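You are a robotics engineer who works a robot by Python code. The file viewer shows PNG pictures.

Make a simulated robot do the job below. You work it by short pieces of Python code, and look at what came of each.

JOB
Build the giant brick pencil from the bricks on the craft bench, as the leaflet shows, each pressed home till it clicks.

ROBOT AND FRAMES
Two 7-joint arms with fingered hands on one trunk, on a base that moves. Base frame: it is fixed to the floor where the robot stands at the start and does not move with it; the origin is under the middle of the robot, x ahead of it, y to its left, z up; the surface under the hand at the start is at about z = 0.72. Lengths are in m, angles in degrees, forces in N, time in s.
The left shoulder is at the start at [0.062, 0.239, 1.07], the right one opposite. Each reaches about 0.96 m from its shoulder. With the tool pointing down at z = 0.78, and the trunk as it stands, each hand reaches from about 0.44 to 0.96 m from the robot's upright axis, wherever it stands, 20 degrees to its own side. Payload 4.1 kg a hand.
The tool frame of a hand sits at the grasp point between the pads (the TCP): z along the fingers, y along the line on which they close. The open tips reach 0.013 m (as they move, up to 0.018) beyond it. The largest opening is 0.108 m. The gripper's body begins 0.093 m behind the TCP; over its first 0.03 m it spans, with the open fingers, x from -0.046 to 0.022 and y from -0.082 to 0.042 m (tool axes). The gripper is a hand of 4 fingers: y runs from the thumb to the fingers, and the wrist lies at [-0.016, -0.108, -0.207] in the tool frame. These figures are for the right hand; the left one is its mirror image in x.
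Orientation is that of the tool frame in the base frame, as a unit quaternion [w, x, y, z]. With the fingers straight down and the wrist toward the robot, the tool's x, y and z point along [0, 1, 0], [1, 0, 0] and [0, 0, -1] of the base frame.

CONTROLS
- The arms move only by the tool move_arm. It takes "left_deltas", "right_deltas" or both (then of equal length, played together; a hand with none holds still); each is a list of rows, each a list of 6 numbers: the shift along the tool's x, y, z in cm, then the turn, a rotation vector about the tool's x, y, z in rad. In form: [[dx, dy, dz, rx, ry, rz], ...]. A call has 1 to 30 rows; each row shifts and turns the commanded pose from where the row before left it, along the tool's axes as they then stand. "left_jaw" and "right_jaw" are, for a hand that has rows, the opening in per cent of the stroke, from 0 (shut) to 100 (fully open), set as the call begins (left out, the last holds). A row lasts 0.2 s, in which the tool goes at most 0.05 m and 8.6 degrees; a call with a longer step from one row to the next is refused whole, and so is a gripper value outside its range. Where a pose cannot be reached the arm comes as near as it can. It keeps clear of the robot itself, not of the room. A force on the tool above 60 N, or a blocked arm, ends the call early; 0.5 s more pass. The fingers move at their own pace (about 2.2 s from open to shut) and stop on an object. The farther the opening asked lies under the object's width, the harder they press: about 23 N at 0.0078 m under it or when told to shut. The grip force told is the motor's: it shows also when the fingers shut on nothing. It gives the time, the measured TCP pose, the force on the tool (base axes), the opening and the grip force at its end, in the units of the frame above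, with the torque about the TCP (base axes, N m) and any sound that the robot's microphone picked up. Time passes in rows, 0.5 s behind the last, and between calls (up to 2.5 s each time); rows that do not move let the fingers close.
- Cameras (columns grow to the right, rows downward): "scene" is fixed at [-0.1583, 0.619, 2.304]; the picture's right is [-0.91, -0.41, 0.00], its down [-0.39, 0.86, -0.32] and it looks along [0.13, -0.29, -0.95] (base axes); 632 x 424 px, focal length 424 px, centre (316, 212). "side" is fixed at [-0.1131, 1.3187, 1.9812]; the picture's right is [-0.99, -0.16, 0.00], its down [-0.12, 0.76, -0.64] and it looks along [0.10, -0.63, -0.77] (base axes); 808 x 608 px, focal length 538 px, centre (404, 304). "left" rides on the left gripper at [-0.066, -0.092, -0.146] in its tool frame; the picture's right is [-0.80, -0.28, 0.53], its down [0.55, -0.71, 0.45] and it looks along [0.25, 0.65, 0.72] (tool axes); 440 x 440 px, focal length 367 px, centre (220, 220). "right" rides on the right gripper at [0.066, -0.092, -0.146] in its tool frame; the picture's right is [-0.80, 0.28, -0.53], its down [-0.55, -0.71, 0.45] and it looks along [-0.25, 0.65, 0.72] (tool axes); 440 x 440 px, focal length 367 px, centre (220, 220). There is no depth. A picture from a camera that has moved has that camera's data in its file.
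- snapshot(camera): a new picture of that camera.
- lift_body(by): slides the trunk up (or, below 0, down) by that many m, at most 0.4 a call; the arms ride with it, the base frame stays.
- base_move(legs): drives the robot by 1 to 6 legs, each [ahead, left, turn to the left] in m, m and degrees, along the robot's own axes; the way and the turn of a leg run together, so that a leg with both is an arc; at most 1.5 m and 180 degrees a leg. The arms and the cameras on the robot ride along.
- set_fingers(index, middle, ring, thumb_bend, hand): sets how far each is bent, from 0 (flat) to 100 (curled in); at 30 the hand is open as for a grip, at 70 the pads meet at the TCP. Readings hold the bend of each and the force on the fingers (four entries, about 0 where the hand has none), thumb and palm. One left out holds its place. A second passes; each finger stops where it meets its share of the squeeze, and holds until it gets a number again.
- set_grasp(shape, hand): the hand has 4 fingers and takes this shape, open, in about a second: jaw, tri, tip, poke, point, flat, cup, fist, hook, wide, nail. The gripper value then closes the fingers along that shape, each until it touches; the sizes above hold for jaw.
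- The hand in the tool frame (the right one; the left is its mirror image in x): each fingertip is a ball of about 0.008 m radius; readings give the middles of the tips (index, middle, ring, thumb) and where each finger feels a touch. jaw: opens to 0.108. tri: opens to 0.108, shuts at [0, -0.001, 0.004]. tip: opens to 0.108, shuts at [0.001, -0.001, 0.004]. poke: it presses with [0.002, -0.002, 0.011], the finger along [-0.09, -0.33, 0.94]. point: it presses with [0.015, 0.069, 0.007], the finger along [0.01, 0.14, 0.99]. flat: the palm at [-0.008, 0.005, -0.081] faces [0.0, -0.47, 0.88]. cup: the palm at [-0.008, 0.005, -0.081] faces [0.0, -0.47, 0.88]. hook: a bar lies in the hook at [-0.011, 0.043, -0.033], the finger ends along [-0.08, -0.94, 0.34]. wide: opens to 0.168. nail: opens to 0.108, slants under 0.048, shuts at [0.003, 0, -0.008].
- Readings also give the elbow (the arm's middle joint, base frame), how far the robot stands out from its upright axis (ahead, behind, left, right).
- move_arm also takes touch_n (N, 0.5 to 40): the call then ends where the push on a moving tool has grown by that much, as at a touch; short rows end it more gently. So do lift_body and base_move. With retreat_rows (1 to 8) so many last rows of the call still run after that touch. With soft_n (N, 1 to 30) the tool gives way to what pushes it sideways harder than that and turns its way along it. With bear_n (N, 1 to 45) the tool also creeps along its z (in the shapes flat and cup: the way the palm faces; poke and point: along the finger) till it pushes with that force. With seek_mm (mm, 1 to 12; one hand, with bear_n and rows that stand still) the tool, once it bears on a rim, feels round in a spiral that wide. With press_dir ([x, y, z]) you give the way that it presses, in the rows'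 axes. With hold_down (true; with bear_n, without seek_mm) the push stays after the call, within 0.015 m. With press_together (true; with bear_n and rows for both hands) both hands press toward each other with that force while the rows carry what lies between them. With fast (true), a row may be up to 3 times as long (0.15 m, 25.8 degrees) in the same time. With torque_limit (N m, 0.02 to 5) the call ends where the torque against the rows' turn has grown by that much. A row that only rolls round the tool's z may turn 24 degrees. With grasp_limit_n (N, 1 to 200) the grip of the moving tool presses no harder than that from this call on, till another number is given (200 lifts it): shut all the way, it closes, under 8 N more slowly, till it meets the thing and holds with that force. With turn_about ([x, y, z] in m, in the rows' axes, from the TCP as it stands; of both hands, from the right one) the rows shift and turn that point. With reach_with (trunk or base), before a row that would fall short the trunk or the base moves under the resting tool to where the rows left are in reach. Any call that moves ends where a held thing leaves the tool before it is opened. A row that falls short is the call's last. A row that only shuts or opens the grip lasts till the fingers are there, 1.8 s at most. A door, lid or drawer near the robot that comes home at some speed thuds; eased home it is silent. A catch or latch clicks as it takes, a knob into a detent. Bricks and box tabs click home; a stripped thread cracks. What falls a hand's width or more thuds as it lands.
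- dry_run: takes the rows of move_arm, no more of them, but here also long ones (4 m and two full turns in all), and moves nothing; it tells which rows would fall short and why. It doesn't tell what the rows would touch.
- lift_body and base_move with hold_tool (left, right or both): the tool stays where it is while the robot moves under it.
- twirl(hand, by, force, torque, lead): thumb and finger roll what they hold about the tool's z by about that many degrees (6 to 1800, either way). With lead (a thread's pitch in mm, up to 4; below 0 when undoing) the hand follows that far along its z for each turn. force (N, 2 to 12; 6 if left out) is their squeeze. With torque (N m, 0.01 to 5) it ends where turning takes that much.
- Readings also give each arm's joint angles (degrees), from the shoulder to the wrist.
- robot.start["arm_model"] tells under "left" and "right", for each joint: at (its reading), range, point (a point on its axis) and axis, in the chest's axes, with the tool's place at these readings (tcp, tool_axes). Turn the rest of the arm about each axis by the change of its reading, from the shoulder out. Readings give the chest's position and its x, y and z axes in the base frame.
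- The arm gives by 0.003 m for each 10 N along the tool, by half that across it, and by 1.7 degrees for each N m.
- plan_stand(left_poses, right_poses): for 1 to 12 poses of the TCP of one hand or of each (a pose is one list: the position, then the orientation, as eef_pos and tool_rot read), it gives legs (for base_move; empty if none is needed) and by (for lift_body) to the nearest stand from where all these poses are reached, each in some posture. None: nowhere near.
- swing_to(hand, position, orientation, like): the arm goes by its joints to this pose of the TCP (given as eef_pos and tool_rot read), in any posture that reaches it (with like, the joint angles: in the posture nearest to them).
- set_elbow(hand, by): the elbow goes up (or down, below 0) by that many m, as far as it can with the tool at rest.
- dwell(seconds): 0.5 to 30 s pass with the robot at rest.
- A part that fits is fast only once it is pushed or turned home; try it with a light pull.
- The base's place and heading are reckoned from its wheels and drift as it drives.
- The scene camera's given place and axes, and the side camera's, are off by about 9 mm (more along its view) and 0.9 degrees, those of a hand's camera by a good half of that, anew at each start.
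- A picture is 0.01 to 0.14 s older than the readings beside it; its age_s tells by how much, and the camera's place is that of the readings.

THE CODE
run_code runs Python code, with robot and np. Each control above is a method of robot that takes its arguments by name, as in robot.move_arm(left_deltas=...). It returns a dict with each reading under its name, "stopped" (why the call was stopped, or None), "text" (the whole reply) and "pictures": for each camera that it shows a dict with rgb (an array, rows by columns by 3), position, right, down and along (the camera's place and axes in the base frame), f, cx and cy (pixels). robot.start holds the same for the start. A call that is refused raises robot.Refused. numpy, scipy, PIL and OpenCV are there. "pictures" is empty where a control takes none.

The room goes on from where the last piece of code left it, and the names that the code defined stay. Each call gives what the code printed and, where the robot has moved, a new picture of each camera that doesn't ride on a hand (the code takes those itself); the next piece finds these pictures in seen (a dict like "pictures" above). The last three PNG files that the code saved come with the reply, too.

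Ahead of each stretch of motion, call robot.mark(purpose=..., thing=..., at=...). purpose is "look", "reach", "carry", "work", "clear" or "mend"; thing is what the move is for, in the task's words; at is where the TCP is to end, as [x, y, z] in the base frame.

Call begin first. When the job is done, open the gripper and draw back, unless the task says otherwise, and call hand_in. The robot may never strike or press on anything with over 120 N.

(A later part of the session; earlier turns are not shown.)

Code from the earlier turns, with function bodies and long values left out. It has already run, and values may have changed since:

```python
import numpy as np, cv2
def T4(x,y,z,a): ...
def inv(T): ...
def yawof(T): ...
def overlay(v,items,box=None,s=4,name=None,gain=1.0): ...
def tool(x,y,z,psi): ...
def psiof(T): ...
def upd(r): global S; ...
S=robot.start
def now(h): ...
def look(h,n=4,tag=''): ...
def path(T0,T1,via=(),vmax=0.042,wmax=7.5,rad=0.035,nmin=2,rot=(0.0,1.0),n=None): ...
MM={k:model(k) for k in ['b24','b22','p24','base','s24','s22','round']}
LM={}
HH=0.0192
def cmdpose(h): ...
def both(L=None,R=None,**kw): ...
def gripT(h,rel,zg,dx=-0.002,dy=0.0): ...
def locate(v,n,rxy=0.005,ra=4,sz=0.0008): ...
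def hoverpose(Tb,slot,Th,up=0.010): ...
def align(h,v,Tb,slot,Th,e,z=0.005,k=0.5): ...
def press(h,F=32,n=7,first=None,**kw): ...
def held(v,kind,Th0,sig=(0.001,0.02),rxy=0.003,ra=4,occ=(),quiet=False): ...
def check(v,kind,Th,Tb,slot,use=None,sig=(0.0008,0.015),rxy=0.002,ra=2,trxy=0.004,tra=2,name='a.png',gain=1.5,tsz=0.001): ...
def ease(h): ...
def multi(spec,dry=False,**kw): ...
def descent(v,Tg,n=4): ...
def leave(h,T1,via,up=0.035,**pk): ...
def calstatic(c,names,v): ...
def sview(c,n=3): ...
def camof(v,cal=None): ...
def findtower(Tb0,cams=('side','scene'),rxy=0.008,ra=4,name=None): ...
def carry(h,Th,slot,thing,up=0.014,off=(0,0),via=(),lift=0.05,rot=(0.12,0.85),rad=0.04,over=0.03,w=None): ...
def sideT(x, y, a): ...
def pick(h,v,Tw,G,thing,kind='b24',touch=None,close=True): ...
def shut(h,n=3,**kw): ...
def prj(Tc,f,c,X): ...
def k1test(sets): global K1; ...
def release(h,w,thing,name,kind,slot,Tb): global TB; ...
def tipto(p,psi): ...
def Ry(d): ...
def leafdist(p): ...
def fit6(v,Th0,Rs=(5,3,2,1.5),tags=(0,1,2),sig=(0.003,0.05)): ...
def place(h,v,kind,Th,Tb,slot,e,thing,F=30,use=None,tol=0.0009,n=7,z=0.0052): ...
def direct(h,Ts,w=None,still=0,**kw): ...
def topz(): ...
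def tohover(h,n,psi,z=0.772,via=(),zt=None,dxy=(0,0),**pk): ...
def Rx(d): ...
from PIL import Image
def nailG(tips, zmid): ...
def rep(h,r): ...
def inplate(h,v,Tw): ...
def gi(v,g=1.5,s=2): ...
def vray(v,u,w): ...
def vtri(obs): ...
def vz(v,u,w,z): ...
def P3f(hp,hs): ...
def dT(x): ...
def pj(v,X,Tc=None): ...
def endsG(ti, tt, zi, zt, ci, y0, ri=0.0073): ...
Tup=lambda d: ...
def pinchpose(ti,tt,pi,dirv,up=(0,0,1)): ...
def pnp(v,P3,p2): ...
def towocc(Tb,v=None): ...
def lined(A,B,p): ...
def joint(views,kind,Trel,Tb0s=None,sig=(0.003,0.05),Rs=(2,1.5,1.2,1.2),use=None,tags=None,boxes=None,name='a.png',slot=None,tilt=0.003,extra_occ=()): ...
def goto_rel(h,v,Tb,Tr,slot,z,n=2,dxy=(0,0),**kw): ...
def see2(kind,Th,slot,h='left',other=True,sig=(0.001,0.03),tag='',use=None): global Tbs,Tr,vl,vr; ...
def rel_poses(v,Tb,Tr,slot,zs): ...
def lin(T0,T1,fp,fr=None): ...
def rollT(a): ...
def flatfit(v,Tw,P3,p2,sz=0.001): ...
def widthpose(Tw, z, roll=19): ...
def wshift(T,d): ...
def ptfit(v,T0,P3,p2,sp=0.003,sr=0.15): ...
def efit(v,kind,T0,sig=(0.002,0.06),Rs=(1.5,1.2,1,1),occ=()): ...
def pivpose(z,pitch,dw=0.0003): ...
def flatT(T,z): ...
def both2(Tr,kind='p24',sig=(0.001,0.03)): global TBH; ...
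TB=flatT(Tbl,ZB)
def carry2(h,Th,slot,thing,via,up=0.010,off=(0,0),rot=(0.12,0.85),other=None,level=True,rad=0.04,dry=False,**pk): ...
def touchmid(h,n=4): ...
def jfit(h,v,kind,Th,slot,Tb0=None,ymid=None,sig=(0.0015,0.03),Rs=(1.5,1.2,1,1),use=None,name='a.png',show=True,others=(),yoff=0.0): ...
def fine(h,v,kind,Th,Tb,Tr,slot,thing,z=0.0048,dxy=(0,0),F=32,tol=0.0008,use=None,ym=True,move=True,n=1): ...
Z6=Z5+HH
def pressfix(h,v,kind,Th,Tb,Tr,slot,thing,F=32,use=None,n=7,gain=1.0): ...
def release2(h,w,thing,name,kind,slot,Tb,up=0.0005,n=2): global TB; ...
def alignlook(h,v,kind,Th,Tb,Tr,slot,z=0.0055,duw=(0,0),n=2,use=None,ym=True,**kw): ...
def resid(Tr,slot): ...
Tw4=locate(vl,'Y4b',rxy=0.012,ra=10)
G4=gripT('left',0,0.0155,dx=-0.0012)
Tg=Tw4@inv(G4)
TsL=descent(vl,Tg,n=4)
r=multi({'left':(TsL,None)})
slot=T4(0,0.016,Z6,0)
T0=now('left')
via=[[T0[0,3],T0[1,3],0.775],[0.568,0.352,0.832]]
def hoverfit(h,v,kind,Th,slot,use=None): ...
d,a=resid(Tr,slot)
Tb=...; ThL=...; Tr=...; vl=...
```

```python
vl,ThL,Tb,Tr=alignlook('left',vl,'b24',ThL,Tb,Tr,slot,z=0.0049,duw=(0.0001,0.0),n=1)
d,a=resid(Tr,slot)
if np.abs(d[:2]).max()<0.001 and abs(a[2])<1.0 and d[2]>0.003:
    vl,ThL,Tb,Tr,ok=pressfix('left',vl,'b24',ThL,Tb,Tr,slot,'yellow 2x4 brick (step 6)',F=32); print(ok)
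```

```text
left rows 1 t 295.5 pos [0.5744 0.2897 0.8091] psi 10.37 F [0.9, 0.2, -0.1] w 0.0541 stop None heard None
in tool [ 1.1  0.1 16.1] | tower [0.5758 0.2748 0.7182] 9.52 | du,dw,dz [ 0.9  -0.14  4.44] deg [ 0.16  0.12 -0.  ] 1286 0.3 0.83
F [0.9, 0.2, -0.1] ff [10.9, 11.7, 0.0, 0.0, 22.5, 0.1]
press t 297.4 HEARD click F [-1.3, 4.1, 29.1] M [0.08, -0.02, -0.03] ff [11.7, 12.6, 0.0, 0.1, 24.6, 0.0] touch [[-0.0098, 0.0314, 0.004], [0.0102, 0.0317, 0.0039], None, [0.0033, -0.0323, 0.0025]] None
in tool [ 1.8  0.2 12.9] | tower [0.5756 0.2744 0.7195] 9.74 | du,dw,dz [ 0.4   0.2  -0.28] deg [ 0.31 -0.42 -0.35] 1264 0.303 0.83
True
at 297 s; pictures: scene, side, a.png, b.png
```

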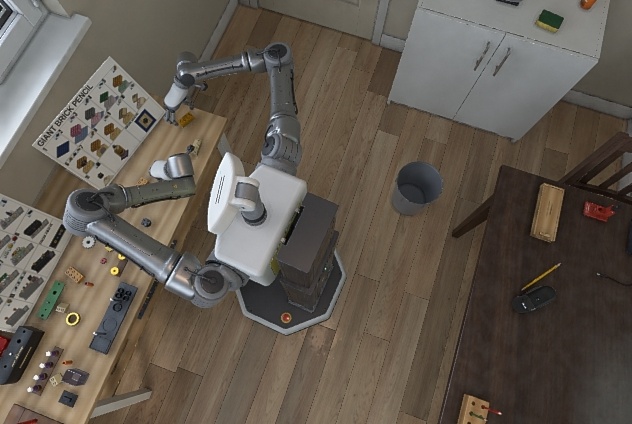

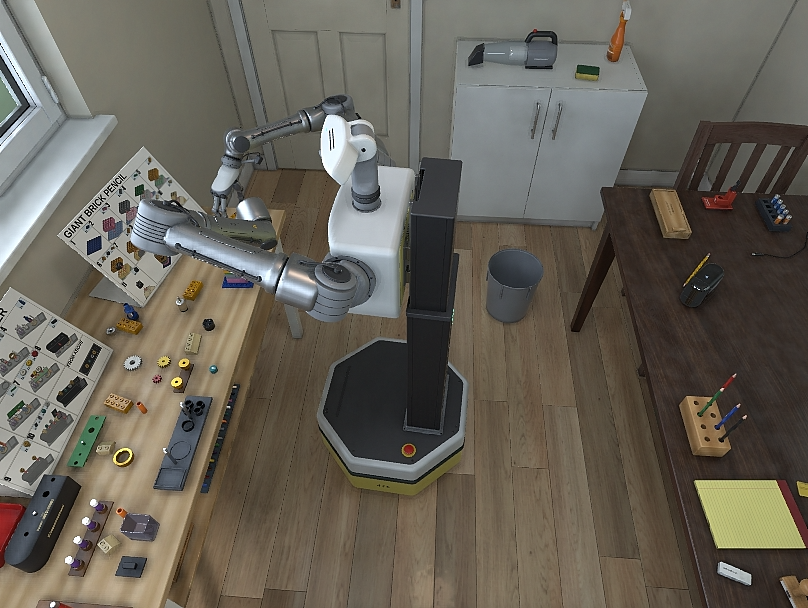

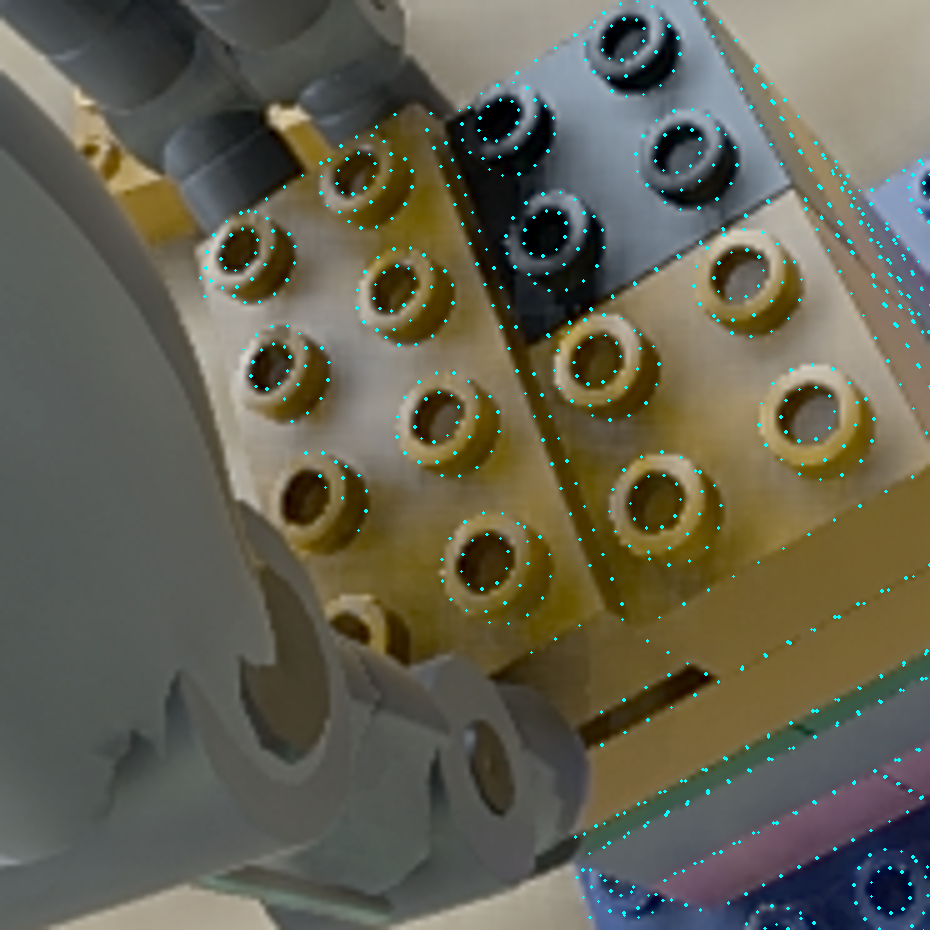

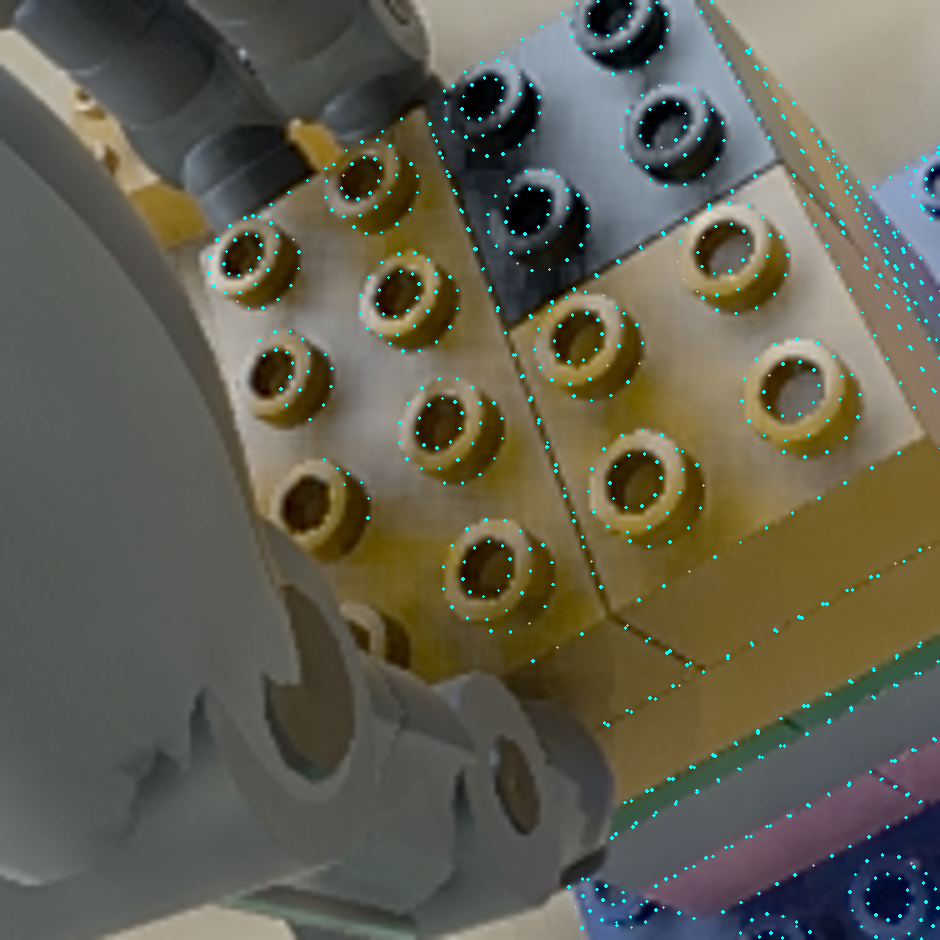

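```python
vl=release2('left',0.074,'yellow 2x4 brick (step 6)','Y6c','b24',slot,Tb,up=-0.0003)
print(TB[:3,3].round(4),yawof(TB),topz())
T0=now('left'); q=LM['Y3']
TsL=path(T0,tool(q[0],q[1],0.775,q[3]-90),via=[[T0[0,3],T0[1,3],0.85],[0.672,0.345,0.835]],rad=0.014,rot=(0.2,0.9),vmax=0.04)
print([np.round(T[:3,3],3).tolist()+[round(psiof(T))] for T in TsL])
robot.mark(purpose='reach',thing='yellow 2x4 brick (step 7, far)',at=[float(q[0]),float(q[1]),0.74])
multi({'left':(TsL,None)},dry=True)
```

```text
ease [ 0.051  0.002 -1.339  0.     0.     0.   ] F [1.6, -0.7, 2.5] [11.2, 12.6, 0.0, 0.0, 22.7, 0.1] None None
open t 299.8 w 0.0742 F [0.2, 0.2, 0.8] [0.0, 0.1, 0.0, 0.1, 0.1, 0.0] None
tower top [0.5742 0.2737 0.8092] dz mm -0.55 yaw 8.98 tilt [-0.09  0.06] 598 0.358 0.76
[0.5742 0.2737 0.7201] 8.976018331924552 0.8142
[[0.572, 0.29, 0.803, 10], [0.572, 0.29, 0.815, 10], [0.574, 0.29, 0.844, 10], [0.602, 0.306, 0.846, 7], [0.632, 0.323, 0.841, 4], [0.662, 0.339, 0.836, 0], [0.681, 0.35, 0.813, -3], [0.692, 0.355, 0.786, -5], [0.696, 0.358, 0.775, -5]]
every row is in reach
left fingertips at the last pose, as now bent (base frame): [[0.74, 0.344, 0.771], [0.741, 0.362, 0.771], [0.69, 0.385, 0.835], [0.651, 0.366, 0.772]]
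at 300 s; pictures: scene, side, a.png
```

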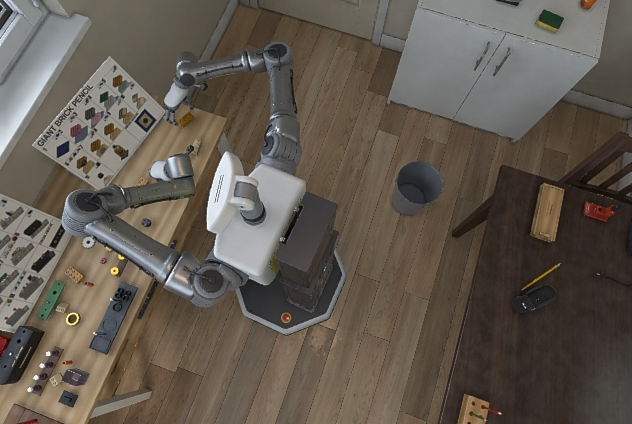

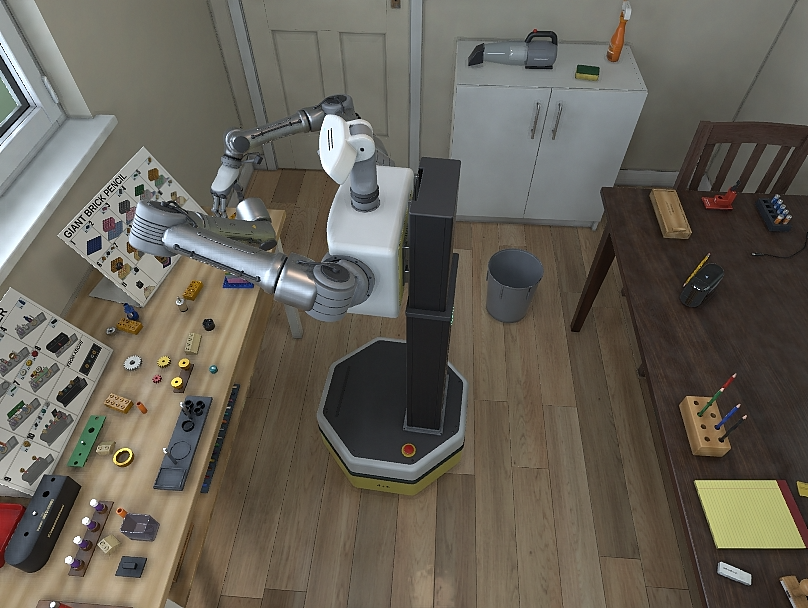

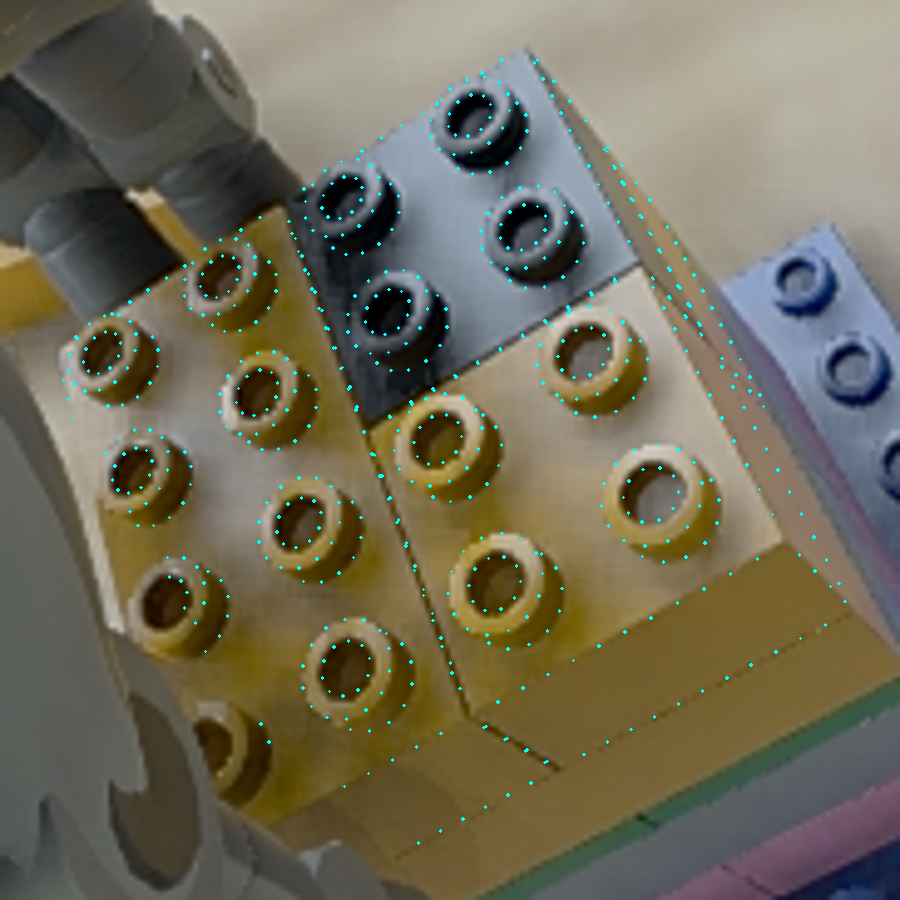

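```python
r=multi({'left':(TsL,None)})
vl=look('left',6,'hoverY3'); Tw3=locate(vl,'Y3')
overlay(vl,[(camof(vl),Tw3,MM['b24'])],box=(0,0,440,440),s=2,name='b.png',gain=1.3)
G3=gripT('left',-90,0.0200,dx=-0.0015); Tg=Tw3@inv(G3); print(Tg[:3,3].round(4),psiof(Tg))
```

```text
left rows 8 t 302.0 pos [0.6954 0.3574 0.776 ] err mm [-1.  -0.1  1. ] psi -5.24 tilt [0.03 0.38] F [0.0, 0.1, -1.0] w 0.0742 q [ 101.   34. -116.  114.   43.  -58.  118.]
stop None heard None
held: in tool mm [ 0.79  0.42 57.  ] | world [0.6959 0.3585 0.719 ] yaw 84.55 tilt [ 0.01 -0.  ] 300 0.274 0.85
[0.6961 0.36   0.739 ] 174.550684720345
at 302 s; pictures: scene, side, b.png
```

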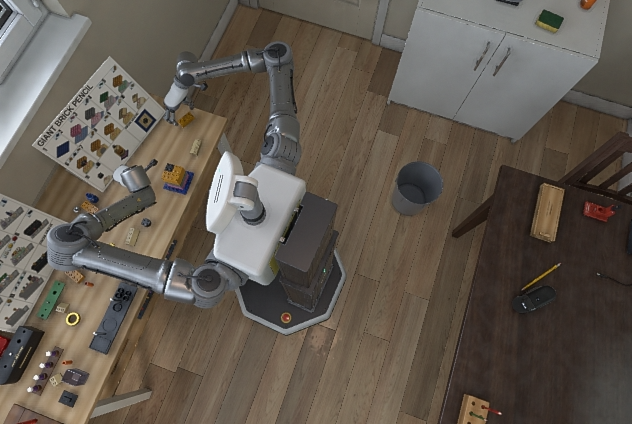

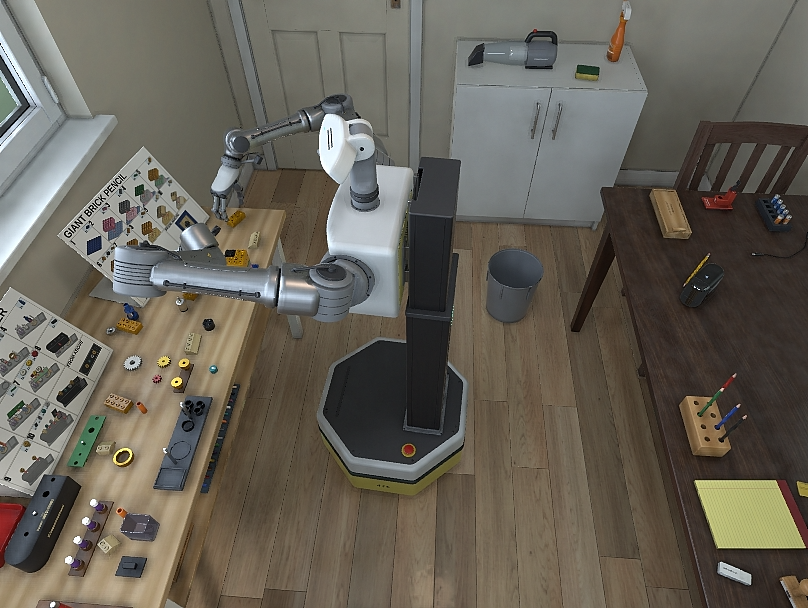

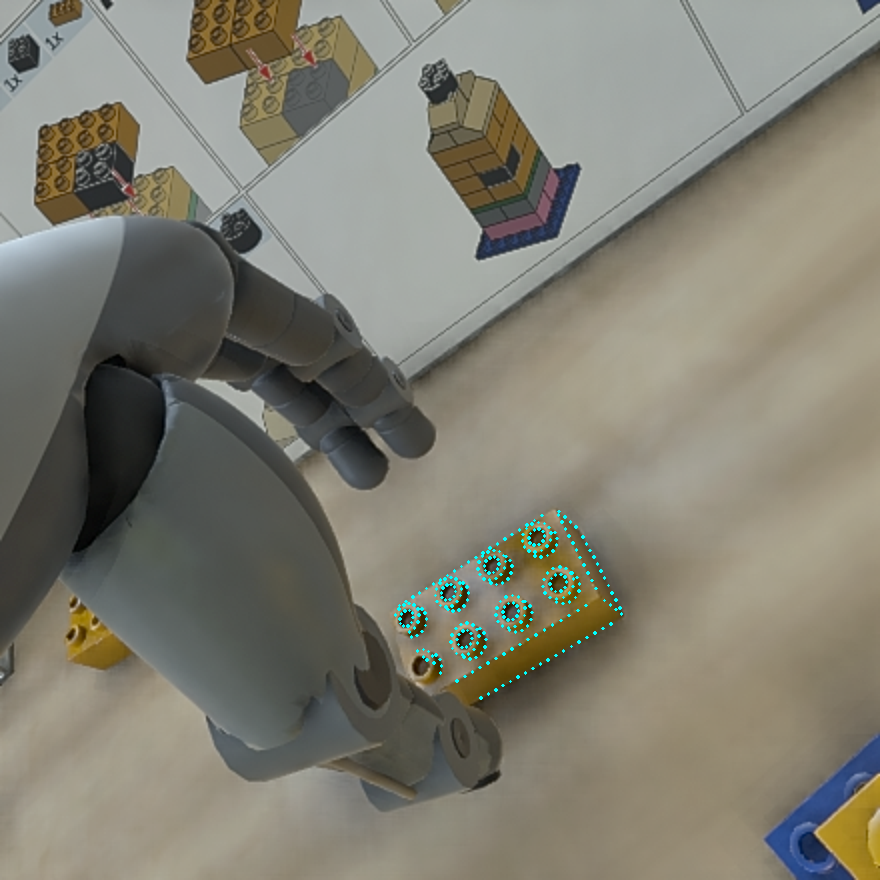

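```python
v=look('left',10,'leaflet')
im=Image.fromarray(np.clip(v['rgb']*1.25,0,255).astype(np.uint8))
a=im.crop((195,20,305,140)).resize((880,960),Image.LANCZOS).rotate(-28,Image.BICUBIC); a.save('a.png')
b=im.crop((0,0,200,125)).resize((1200,750),Image.LANCZOS); b.save('b.png')
```

```text
at 302 s; pictures: a.png, b.png
```

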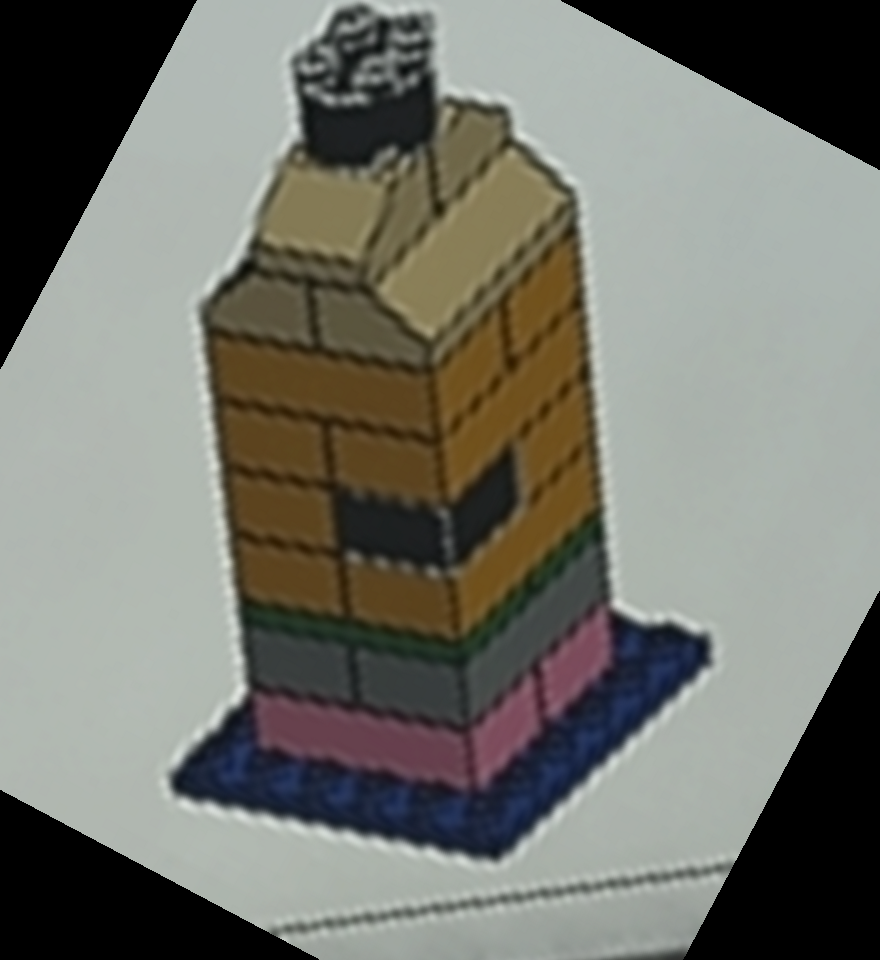

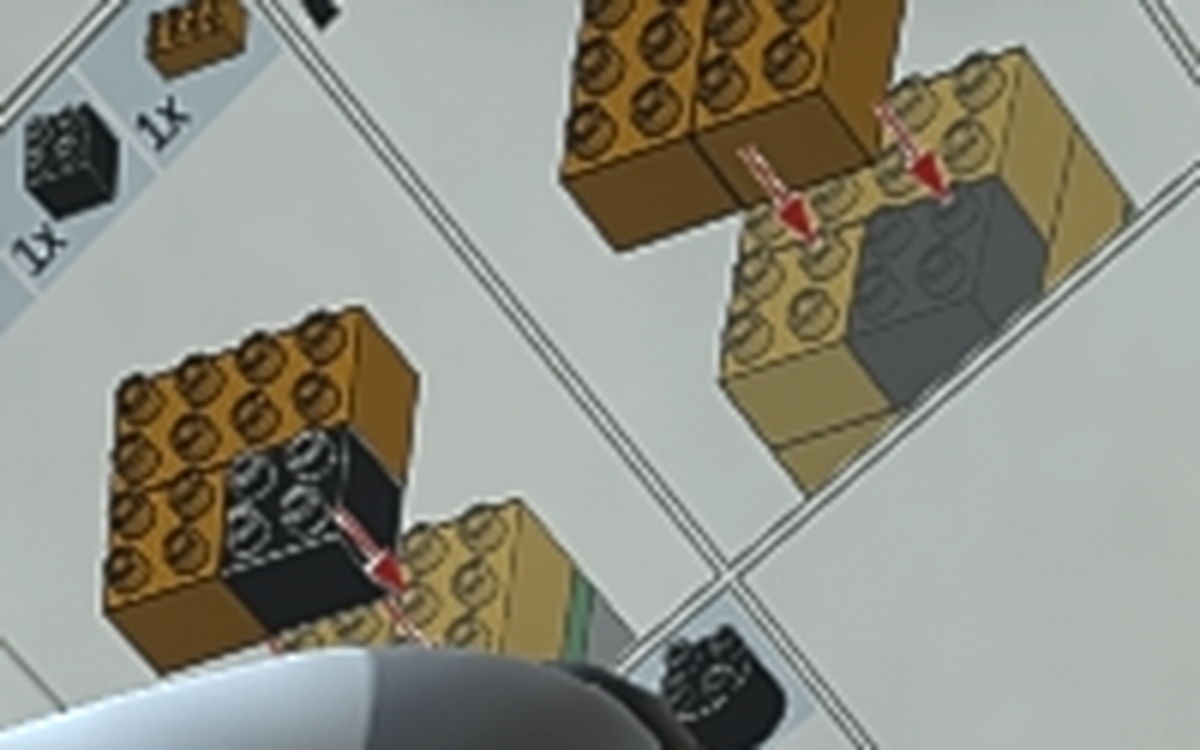

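```python
G3=gripT('left',90,0.0200,dx=-0.0012); Tg=Tw3@inv(G3); print(Tg[:3,3].round(4),psiof(Tg))
assert abs(psiof(Tg)+5)<3
TsL=descent(vl,Tg,n=5)
robot.mark(purpose='reach',thing='yellow 2x4 brick (step 7, far)',at=[float(x) for x in Tg[:3,3]])
r=multi({'left':(TsL,0.044)})
def gripnow(h,name,kind,G,tolz=0.0008):
    """look, then shut while taking out what is left of the offset"""
    v=look(h,4,'around'); Tw=locate(v,name); inplate(h,v,Tw)
    E=inv(v['tl'])@Tw; d=E[:3,3]-G[:3,3]; print('left over (tool mm)',(d*1000).round(1))
    if np.abs(d).max()>0.006: print('NOT SHUT'); return v,None
    d=np.where(np.abs(d)>[0.0015,0.0015,tolz],d*0.8,0)
    r=upd(robot.move_arm(**{h+'_deltas':[[float(x*100) for x in d]+[0,0,0]]+[[0]*6]*4,h+'_jaw':0})); rep(h,r)
    v=look(h,6,'grip'); Th=held(v,kind,G,sig=(0.0015,0.01),rxy=0.004,ra=5); inplate(h,v,v['tl']@Th)
    overlay(v,[(camof(v),v['tl']@Th,MM[kind])],s=4,name='a.png',gain=1.5); return v,Th
if r and not r['stopped']: vl,ThL=gripnow('left','Y3','b24',G3)
```

```text
[0.6958 0.3573 0.739 ] -5.449315279654983
left rows 5 t 303.5 pos [0.6947 0.3575 0.7393] err mm [-1.1  0.1  0.2] psi -5.23 tilt [-0.36 -0.23] F [0.4, 0.0, 0.2] w 0.0406 q [  97.   32. -117.  111.   40.  -57.  120.]
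stop None heard None
held: in tool mm [ 0.97 -0.16 20.24] | world [0.6945 0.3584 0.719 ] yaw 84.57 tilt [-0.    0.01] 201 0.267 0.87
tips in plate [[-10.0, -28.8, 14.6], [8.5, -29.0, 16.0], [0.8, 27.8, 17.1]]
left over (tool mm) [-0.2 -0.2  0.2]
t 305.4 None F [-0.7, 0.1, 1.3] w 0.0248 grip 22.9 
 tips [[-0.0094, 0.021, 0.0052], [0.0097, 0.0216, 0.0042], [0.0274, -0.0077, -0.0687], [0.0003, -0.0209, 0.0023]] 
 ff [11.5, 10.0, 0.1, 0.0, 21.8, 0.0] touch [[-0.0087, 0.0153, 0.0034], [0.0103, 0.0158, 0.0047], None, [0.0011, -0.0155, 0.0022]] heard None pos [0.6953, 0.3574, 0.7396]
held: in tool mm [ 0.85  0.64 20.17] | world [0.6952 0.3581 0.7193] yaw 84.07 tilt [ 0.65 -0.06] 198 0.255 0.86
tips in plate [[-9.9, -20.4, 15.1], [9.2, -20.8, 16.0], [-0.7, 21.6, 17.7]]
touch in plate [[-9.3, -14.7, 16.9], [9.7, -15.0, 15.5], [0.1, 16.2, 17.9]]
at 305 s; pictures: scene, side, a.png
```

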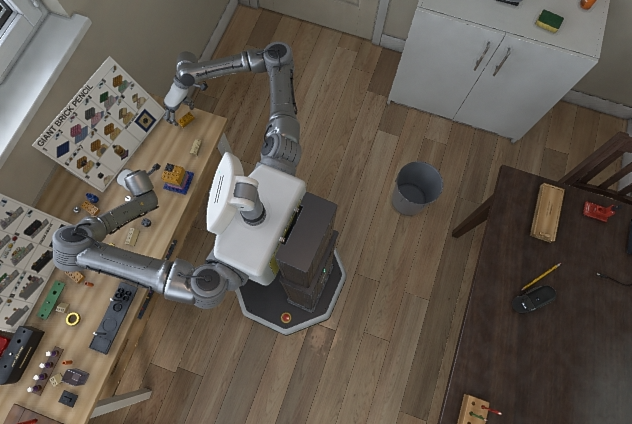

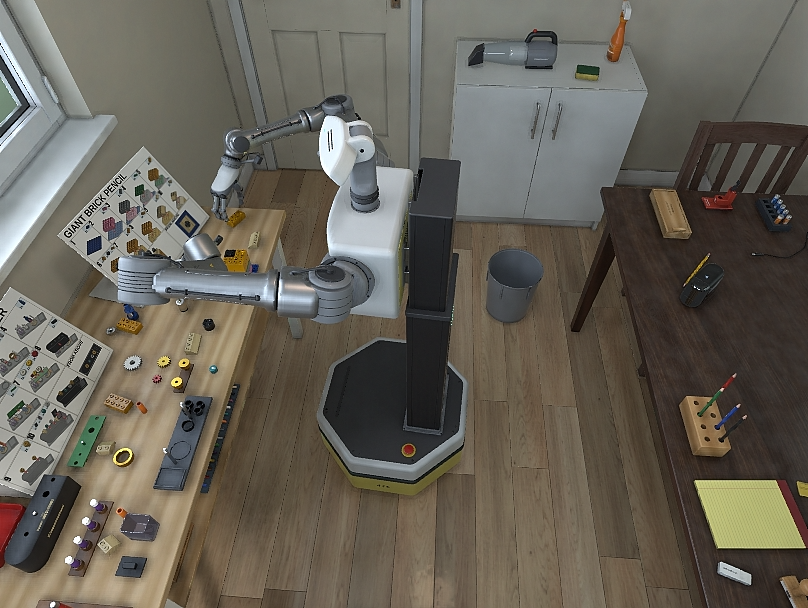

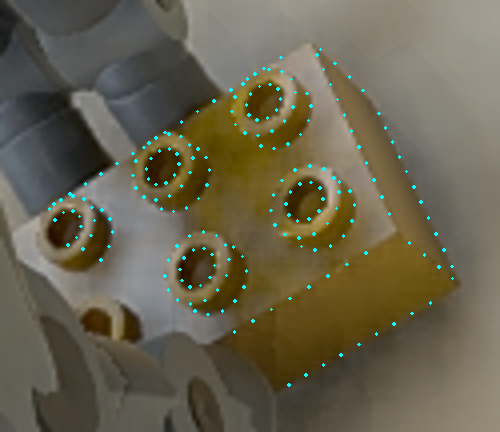

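```python
Z7=Z6+HH; slot=T4(0.016,0,Z7,90)
T0=now('left')
via=[[T0[0,3],T0[1,3],0.775],[0.682,0.325,0.825],[0.645,0.295,0.853]]
vl=carry2('left',ThL,slot,'yellow 2x4 brick (step 7, far)',via,up=0.009,rad=0.025,vmax=0.028,rot=(0.2,0.8))
ThL,Tb,Tr=hoverfit('left',vl,'b24',ThL,slot)
```

```text
[[0.695, 0.357, 0.739, -5], [0.695, 0.357, 0.748, -5], [0.694, 0.355, 0.77, -5], [0.69, 0.345, 0.793, -4], [0.684, 0.332, 0.814, -1], [0.672, 0.317, 0.832, 2], [0.655, 0.303, 0.845, 5], [0.634, 0.292, 0.852, 8], [0.61, 0.283, 0.854, 10], [0.591, 0.276, 0.848, 10], [0.589, 0.275, 0.839, 10]]
left rows 10 t 307.9 pos [0.5899 0.2758 0.8396] err mm [0.5 0.5 0.7] psi 9.43 tilt [ 0.69 -0.02] F [-0.4, -0.9, 0.7] w 0.0245 q [ 112.   22. -106.  123.   63.  -77.  140.]
stop None heard None
ff [11.8, 9.9, 0.0, 0.1, 21.7, 0.0]
held: in tool mm [ 0.44 -0.19 19.55] | world [0.5899 0.2762 0.82  ] yaw 97.71 tilt [ 0.06 -0.35] 196 0.263 0.85
tower top [0.5727 0.2743 0.8091] dz mm -0.56 yaw 9.14 tilt [ 0.04 -0.05] 993 0.284 0.8
brick vs its place: mm [-0.89 -1.25 10.86] deg [-0.02 -0.31 -1.43]
in tool [ 0.5  0.  19.8] | tower [0.5727 0.2744 0.7194] 9.16 | du,dw,dz [ 1.41 -0.81 10.74] deg [ 0.38 -0.04 -1.51] 1227 0.261 0.84
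in tool [ 0.4 -0.4 19.3] | tower [0.5727 0.2744 0.7194] 9.16 | du,dw,dz [ 0.98 -0.98 11.25] deg [ 0.39  0.11 -1.43] 1228 0.26 0.84
t 307.9 None F [-0.4, -0.9, 0.7] w 0.0245 grip 23.0 
 tips [[-0.0089, 0.0201, 0.004], [0.0075, 0.0208, 0.0045], [0.0271, -0.0046, -0.07], [0.0003, -0.0209, 0.0023]] 
 ff [11.8, 9.9, 0.0, 0.1, 21.7, 0.0] touch [[-0.0085, 0.0161, 0.004], [0.0088, 0.0157, 0.0045], None, [0.001, -0.0153, 0.0036]] heard None pos [0.5905, 0.2758, 0.8368]
at 308 s; pictures: scene, side, a.png
```

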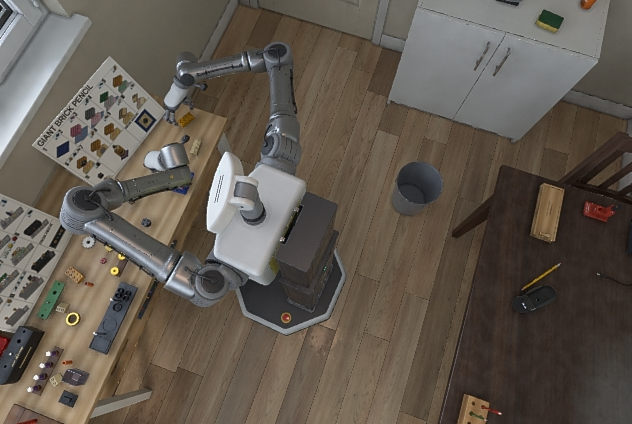

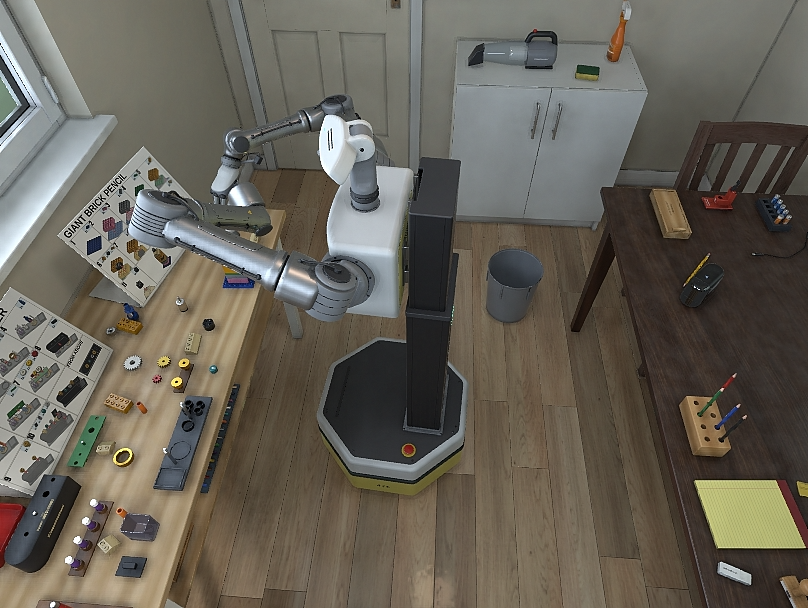

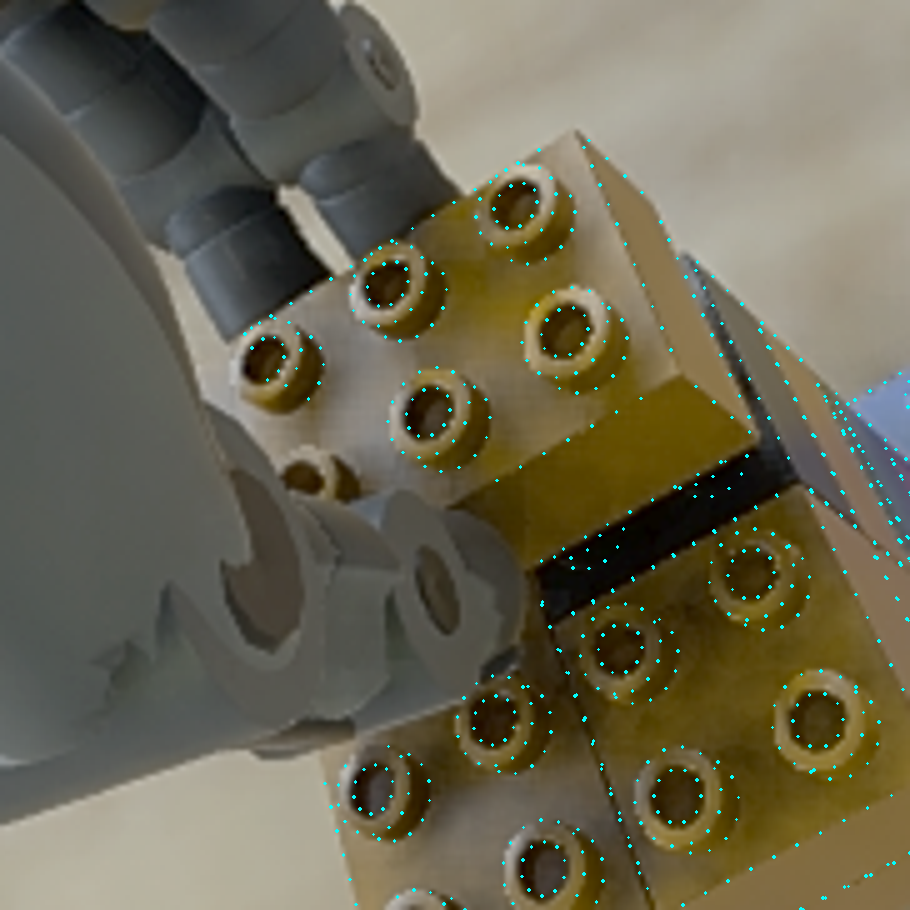

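```python
def settle(h,v,kind,Th,Tb,Tr,slot,thing,F=32,duw=(0,0),z=0.0054,tol=0.0011,use=None,ym=True):
    for k in range(2):
        v,Th,Tb,Tr=alignlook(h,v,kind,Th,Tb,Tr,slot,z=z if k==0 else 0.0050,duw=duw if k==0 else (0,0),n=2 if k==0 else 1,use=use,ym=ym)
        d,a=resid(Tr,slot)
        if np.abs(d[:2]).max()<tol and abs(a[2])<1.0 and d[2]>0.003: return pressfix(h,v,kind,Th,Tb,Tr,slot,thing,F=F,use=use,gain=0.8)
        if np.abs(d[:2]).max()>0.003 or d[2]<0.004 or S['stopped']: break
    print('NOT PRESSED'); return v,Th,Tb,Tr,False
vl,ThL,Tb,Tr,ok=settle('left',vl,'b24',ThL,Tb,Tr,slot,'yellow 2x4 brick (step 7, far)',F=32,duw=(0.0002,0.0002)); print(ok); rep('left',S)
```

```text
left rows 2 t 308.8 pos [0.589  0.2756 0.8328] psi 10.73 F [0.6, 0.1, 0.6] w 0.0243 stop None heard None
in tool [ 0.7 -0.  19.8] | tower [0.5734 0.2727 0.7193] 9.1 | du,dw,dz [-0.02  0.82  4.12] deg [-0.21 -0.03  0.59] 1211 0.267 0.86
F [0.6, 0.1, 0.6] ff [12.2, 9.8, 0.0, 0.0, 21.7, 0.1]
press t 310.7 HEARD click F [-1.1, 6.7, 32.7] M [-0.01, 0.27, -0.15] ff [13.2, 12.4, 0.0, 0.1, 36.8, 0.1] touch [[-0.0088, 0.0154, 0.0039], [0.0093, 0.0158, 0.0031], None, [-0.0003, -0.0195, 0.0061]] None
in tool [ 1.  -0.4 17.8] | tower [0.5727 0.2742 0.7187] 10.05 | du,dw,dz [ 0.29  0.02 -0.03] deg [ 0.01 -0.47 -0.17] 1180 0.264 0.84
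True
t 310.7 None F [-1.1, 6.7, 32.7] w 0.026 grip 23.3 
 tips [[-0.0089, 0.0201, 0.004], [0.0088, 0.0206, 0.0024], [0.0271, -0.0046, -0.07], [0.0011, -0.0214, 0.0024]] 
 ff [13.2, 12.4, 0.0, 0.1, 36.8, 0.1] touch [[-0.0088, 0.0154, 0.0039], [0.0093, 0.0158, 0.0031], None, [-0.0003, -0.0195, 0.0061]] heard click pos [0.5896, 0.276, 0.8262]
at 311 s; pictures: scene, side, a.png, b.png
```

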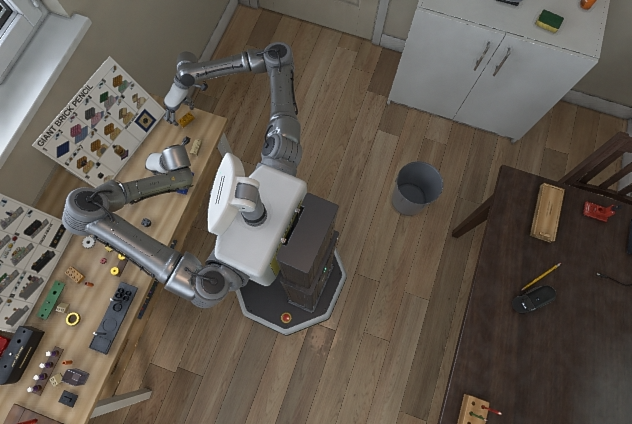

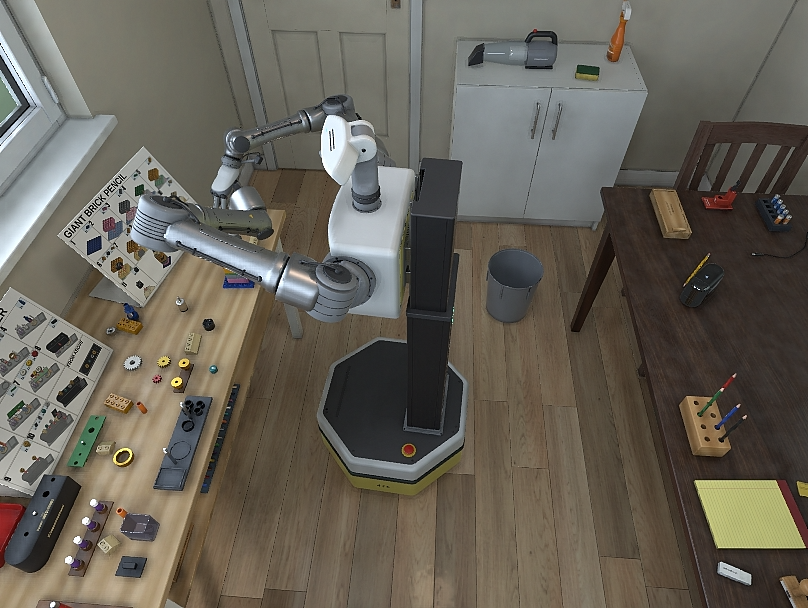

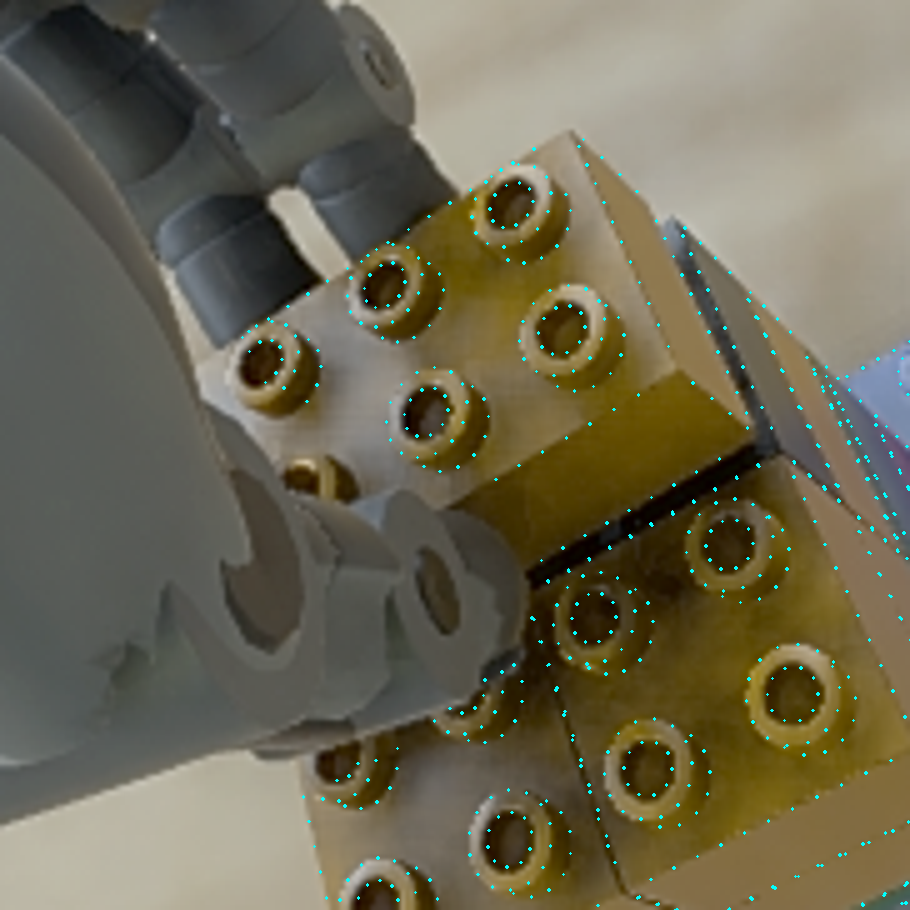

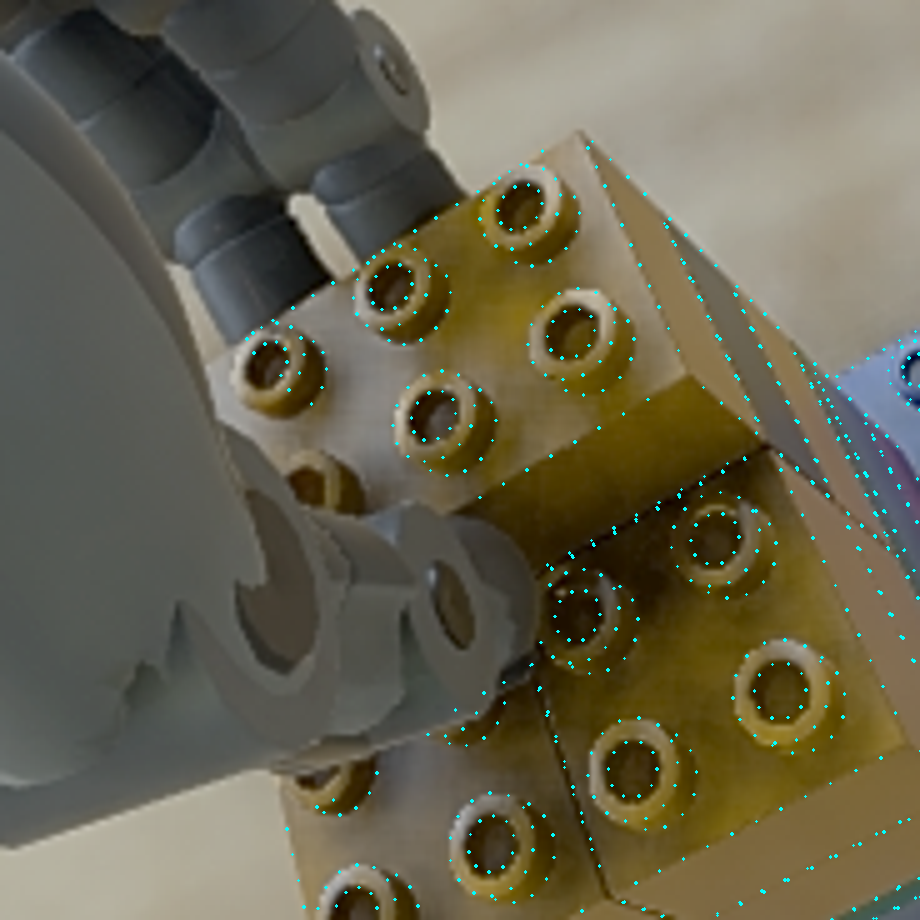

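```python
vl=release2('left',0.040,'yellow 2x4 brick (step 7, far)','Y7a','b24',slot,Tb)
print(TB[:3,3].round(4),yawof(TB),topz())
T0=now('left'); q=LM['Y7']
TsL=path(T0,tool(q[0],q[1],0.778,q[3]-90),via=[[T0[0,3],T0[1,3],0.868],[0.715,0.70,0.83]],rad=0.014,rot=(0.12,0.9),vmax=0.042,wmax=8)
print([np.round(T[:3,3],3).tolist()+[round(psiof(T))] for T in TsL])
vr=look('right',6,'hoverY1'); TwY1=locate(vr,'Y1')
G1=gripT('right',0,0.0158,dx=-0.0012); Tg=TwY1@inv(G1); print(Tg[:3,3].round(4),psiof(Tg))
TsR=[vr['tl']]*(len(TsL)-6)+descent(vr,Tg,n=5)
multi({'left':(TsL,None),'right':(TsR,None)},dry=True)
```

```text
ease [ 0.092  0.018 -1.588  0.     0.     0.   ] F [0.9, -0.4, -1.7] [11.2, 10.2, 0.0, 0.0, 21.3, 0.0] None None
open t 313.0 w 0.0415 F [-0.8, -0.2, -0.6] [0.0, 0.0, 0.1, 0.0, 0.0, 0.1] None
tower top [0.5726 0.2759 0.8275] dz mm -1.36 yaw 9.48 tilt [-0.03 -0.04] 479 0.299 0.81
[0.5727 0.276  0.7201] 9.484616172052647 0.8334
[[0.589, 0.278, 0.83, 11], [0.589, 0.278, 0.844, 11], [0.593, 0.294, 0.867, 11], [0.603, 0.327, 0.864, 6], [0.612, 0.356, 0.861, -1], [0.62, 0.384, 0.858, -9], [0.629, 0.413, 0.856, -17], [0.638, 0.441, 0.853, -25], [0.646, 0.47, 0.851, -33], [0.655, 0.499, 0.848, -40], [0.663, 0.527, 0.846, -48], [0.672, 0.556, 0.843, -56], [0.68, 0.585, 0.84, -64], [0.689, 0.613, 0.838, -72], [0.698, 0.642, 0.835, -79], [0.706, 0.671, 0.833, -87], [0.715, 0.699, 0.828, -95], [0.721, 0.723, 0.81, -102], [0.729, 0.749, 0.787, -102], [0.732, 0.76, 0.778, -102]]
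held: in tool mm [-2.86 -1.37 52.12] | world [0.6799 0.0243 0.7188] yaw 68.7 tilt [-0.04 -0.01] 294 0.235 0.9
[0.6788 0.0248 0.7346] 68.70467192447353
every row is in reach
left fingertips at the last pose, as now bent (base frame): [[0.717, 0.733, 0.774], [0.734, 0.729, 0.774], [0.759, 0.76, 0.839], [0.739, 0.786, 0.775]]
right fingertips at the last pose, as now bent (base frame): [[0.685, 0.071, 0.731], [0.702, 0.064, 0.731], [0.7, 0.008, 0.795], [0.665, -0.019, 0.732]]
at 313 s; pictures: scene, side, a.png
```

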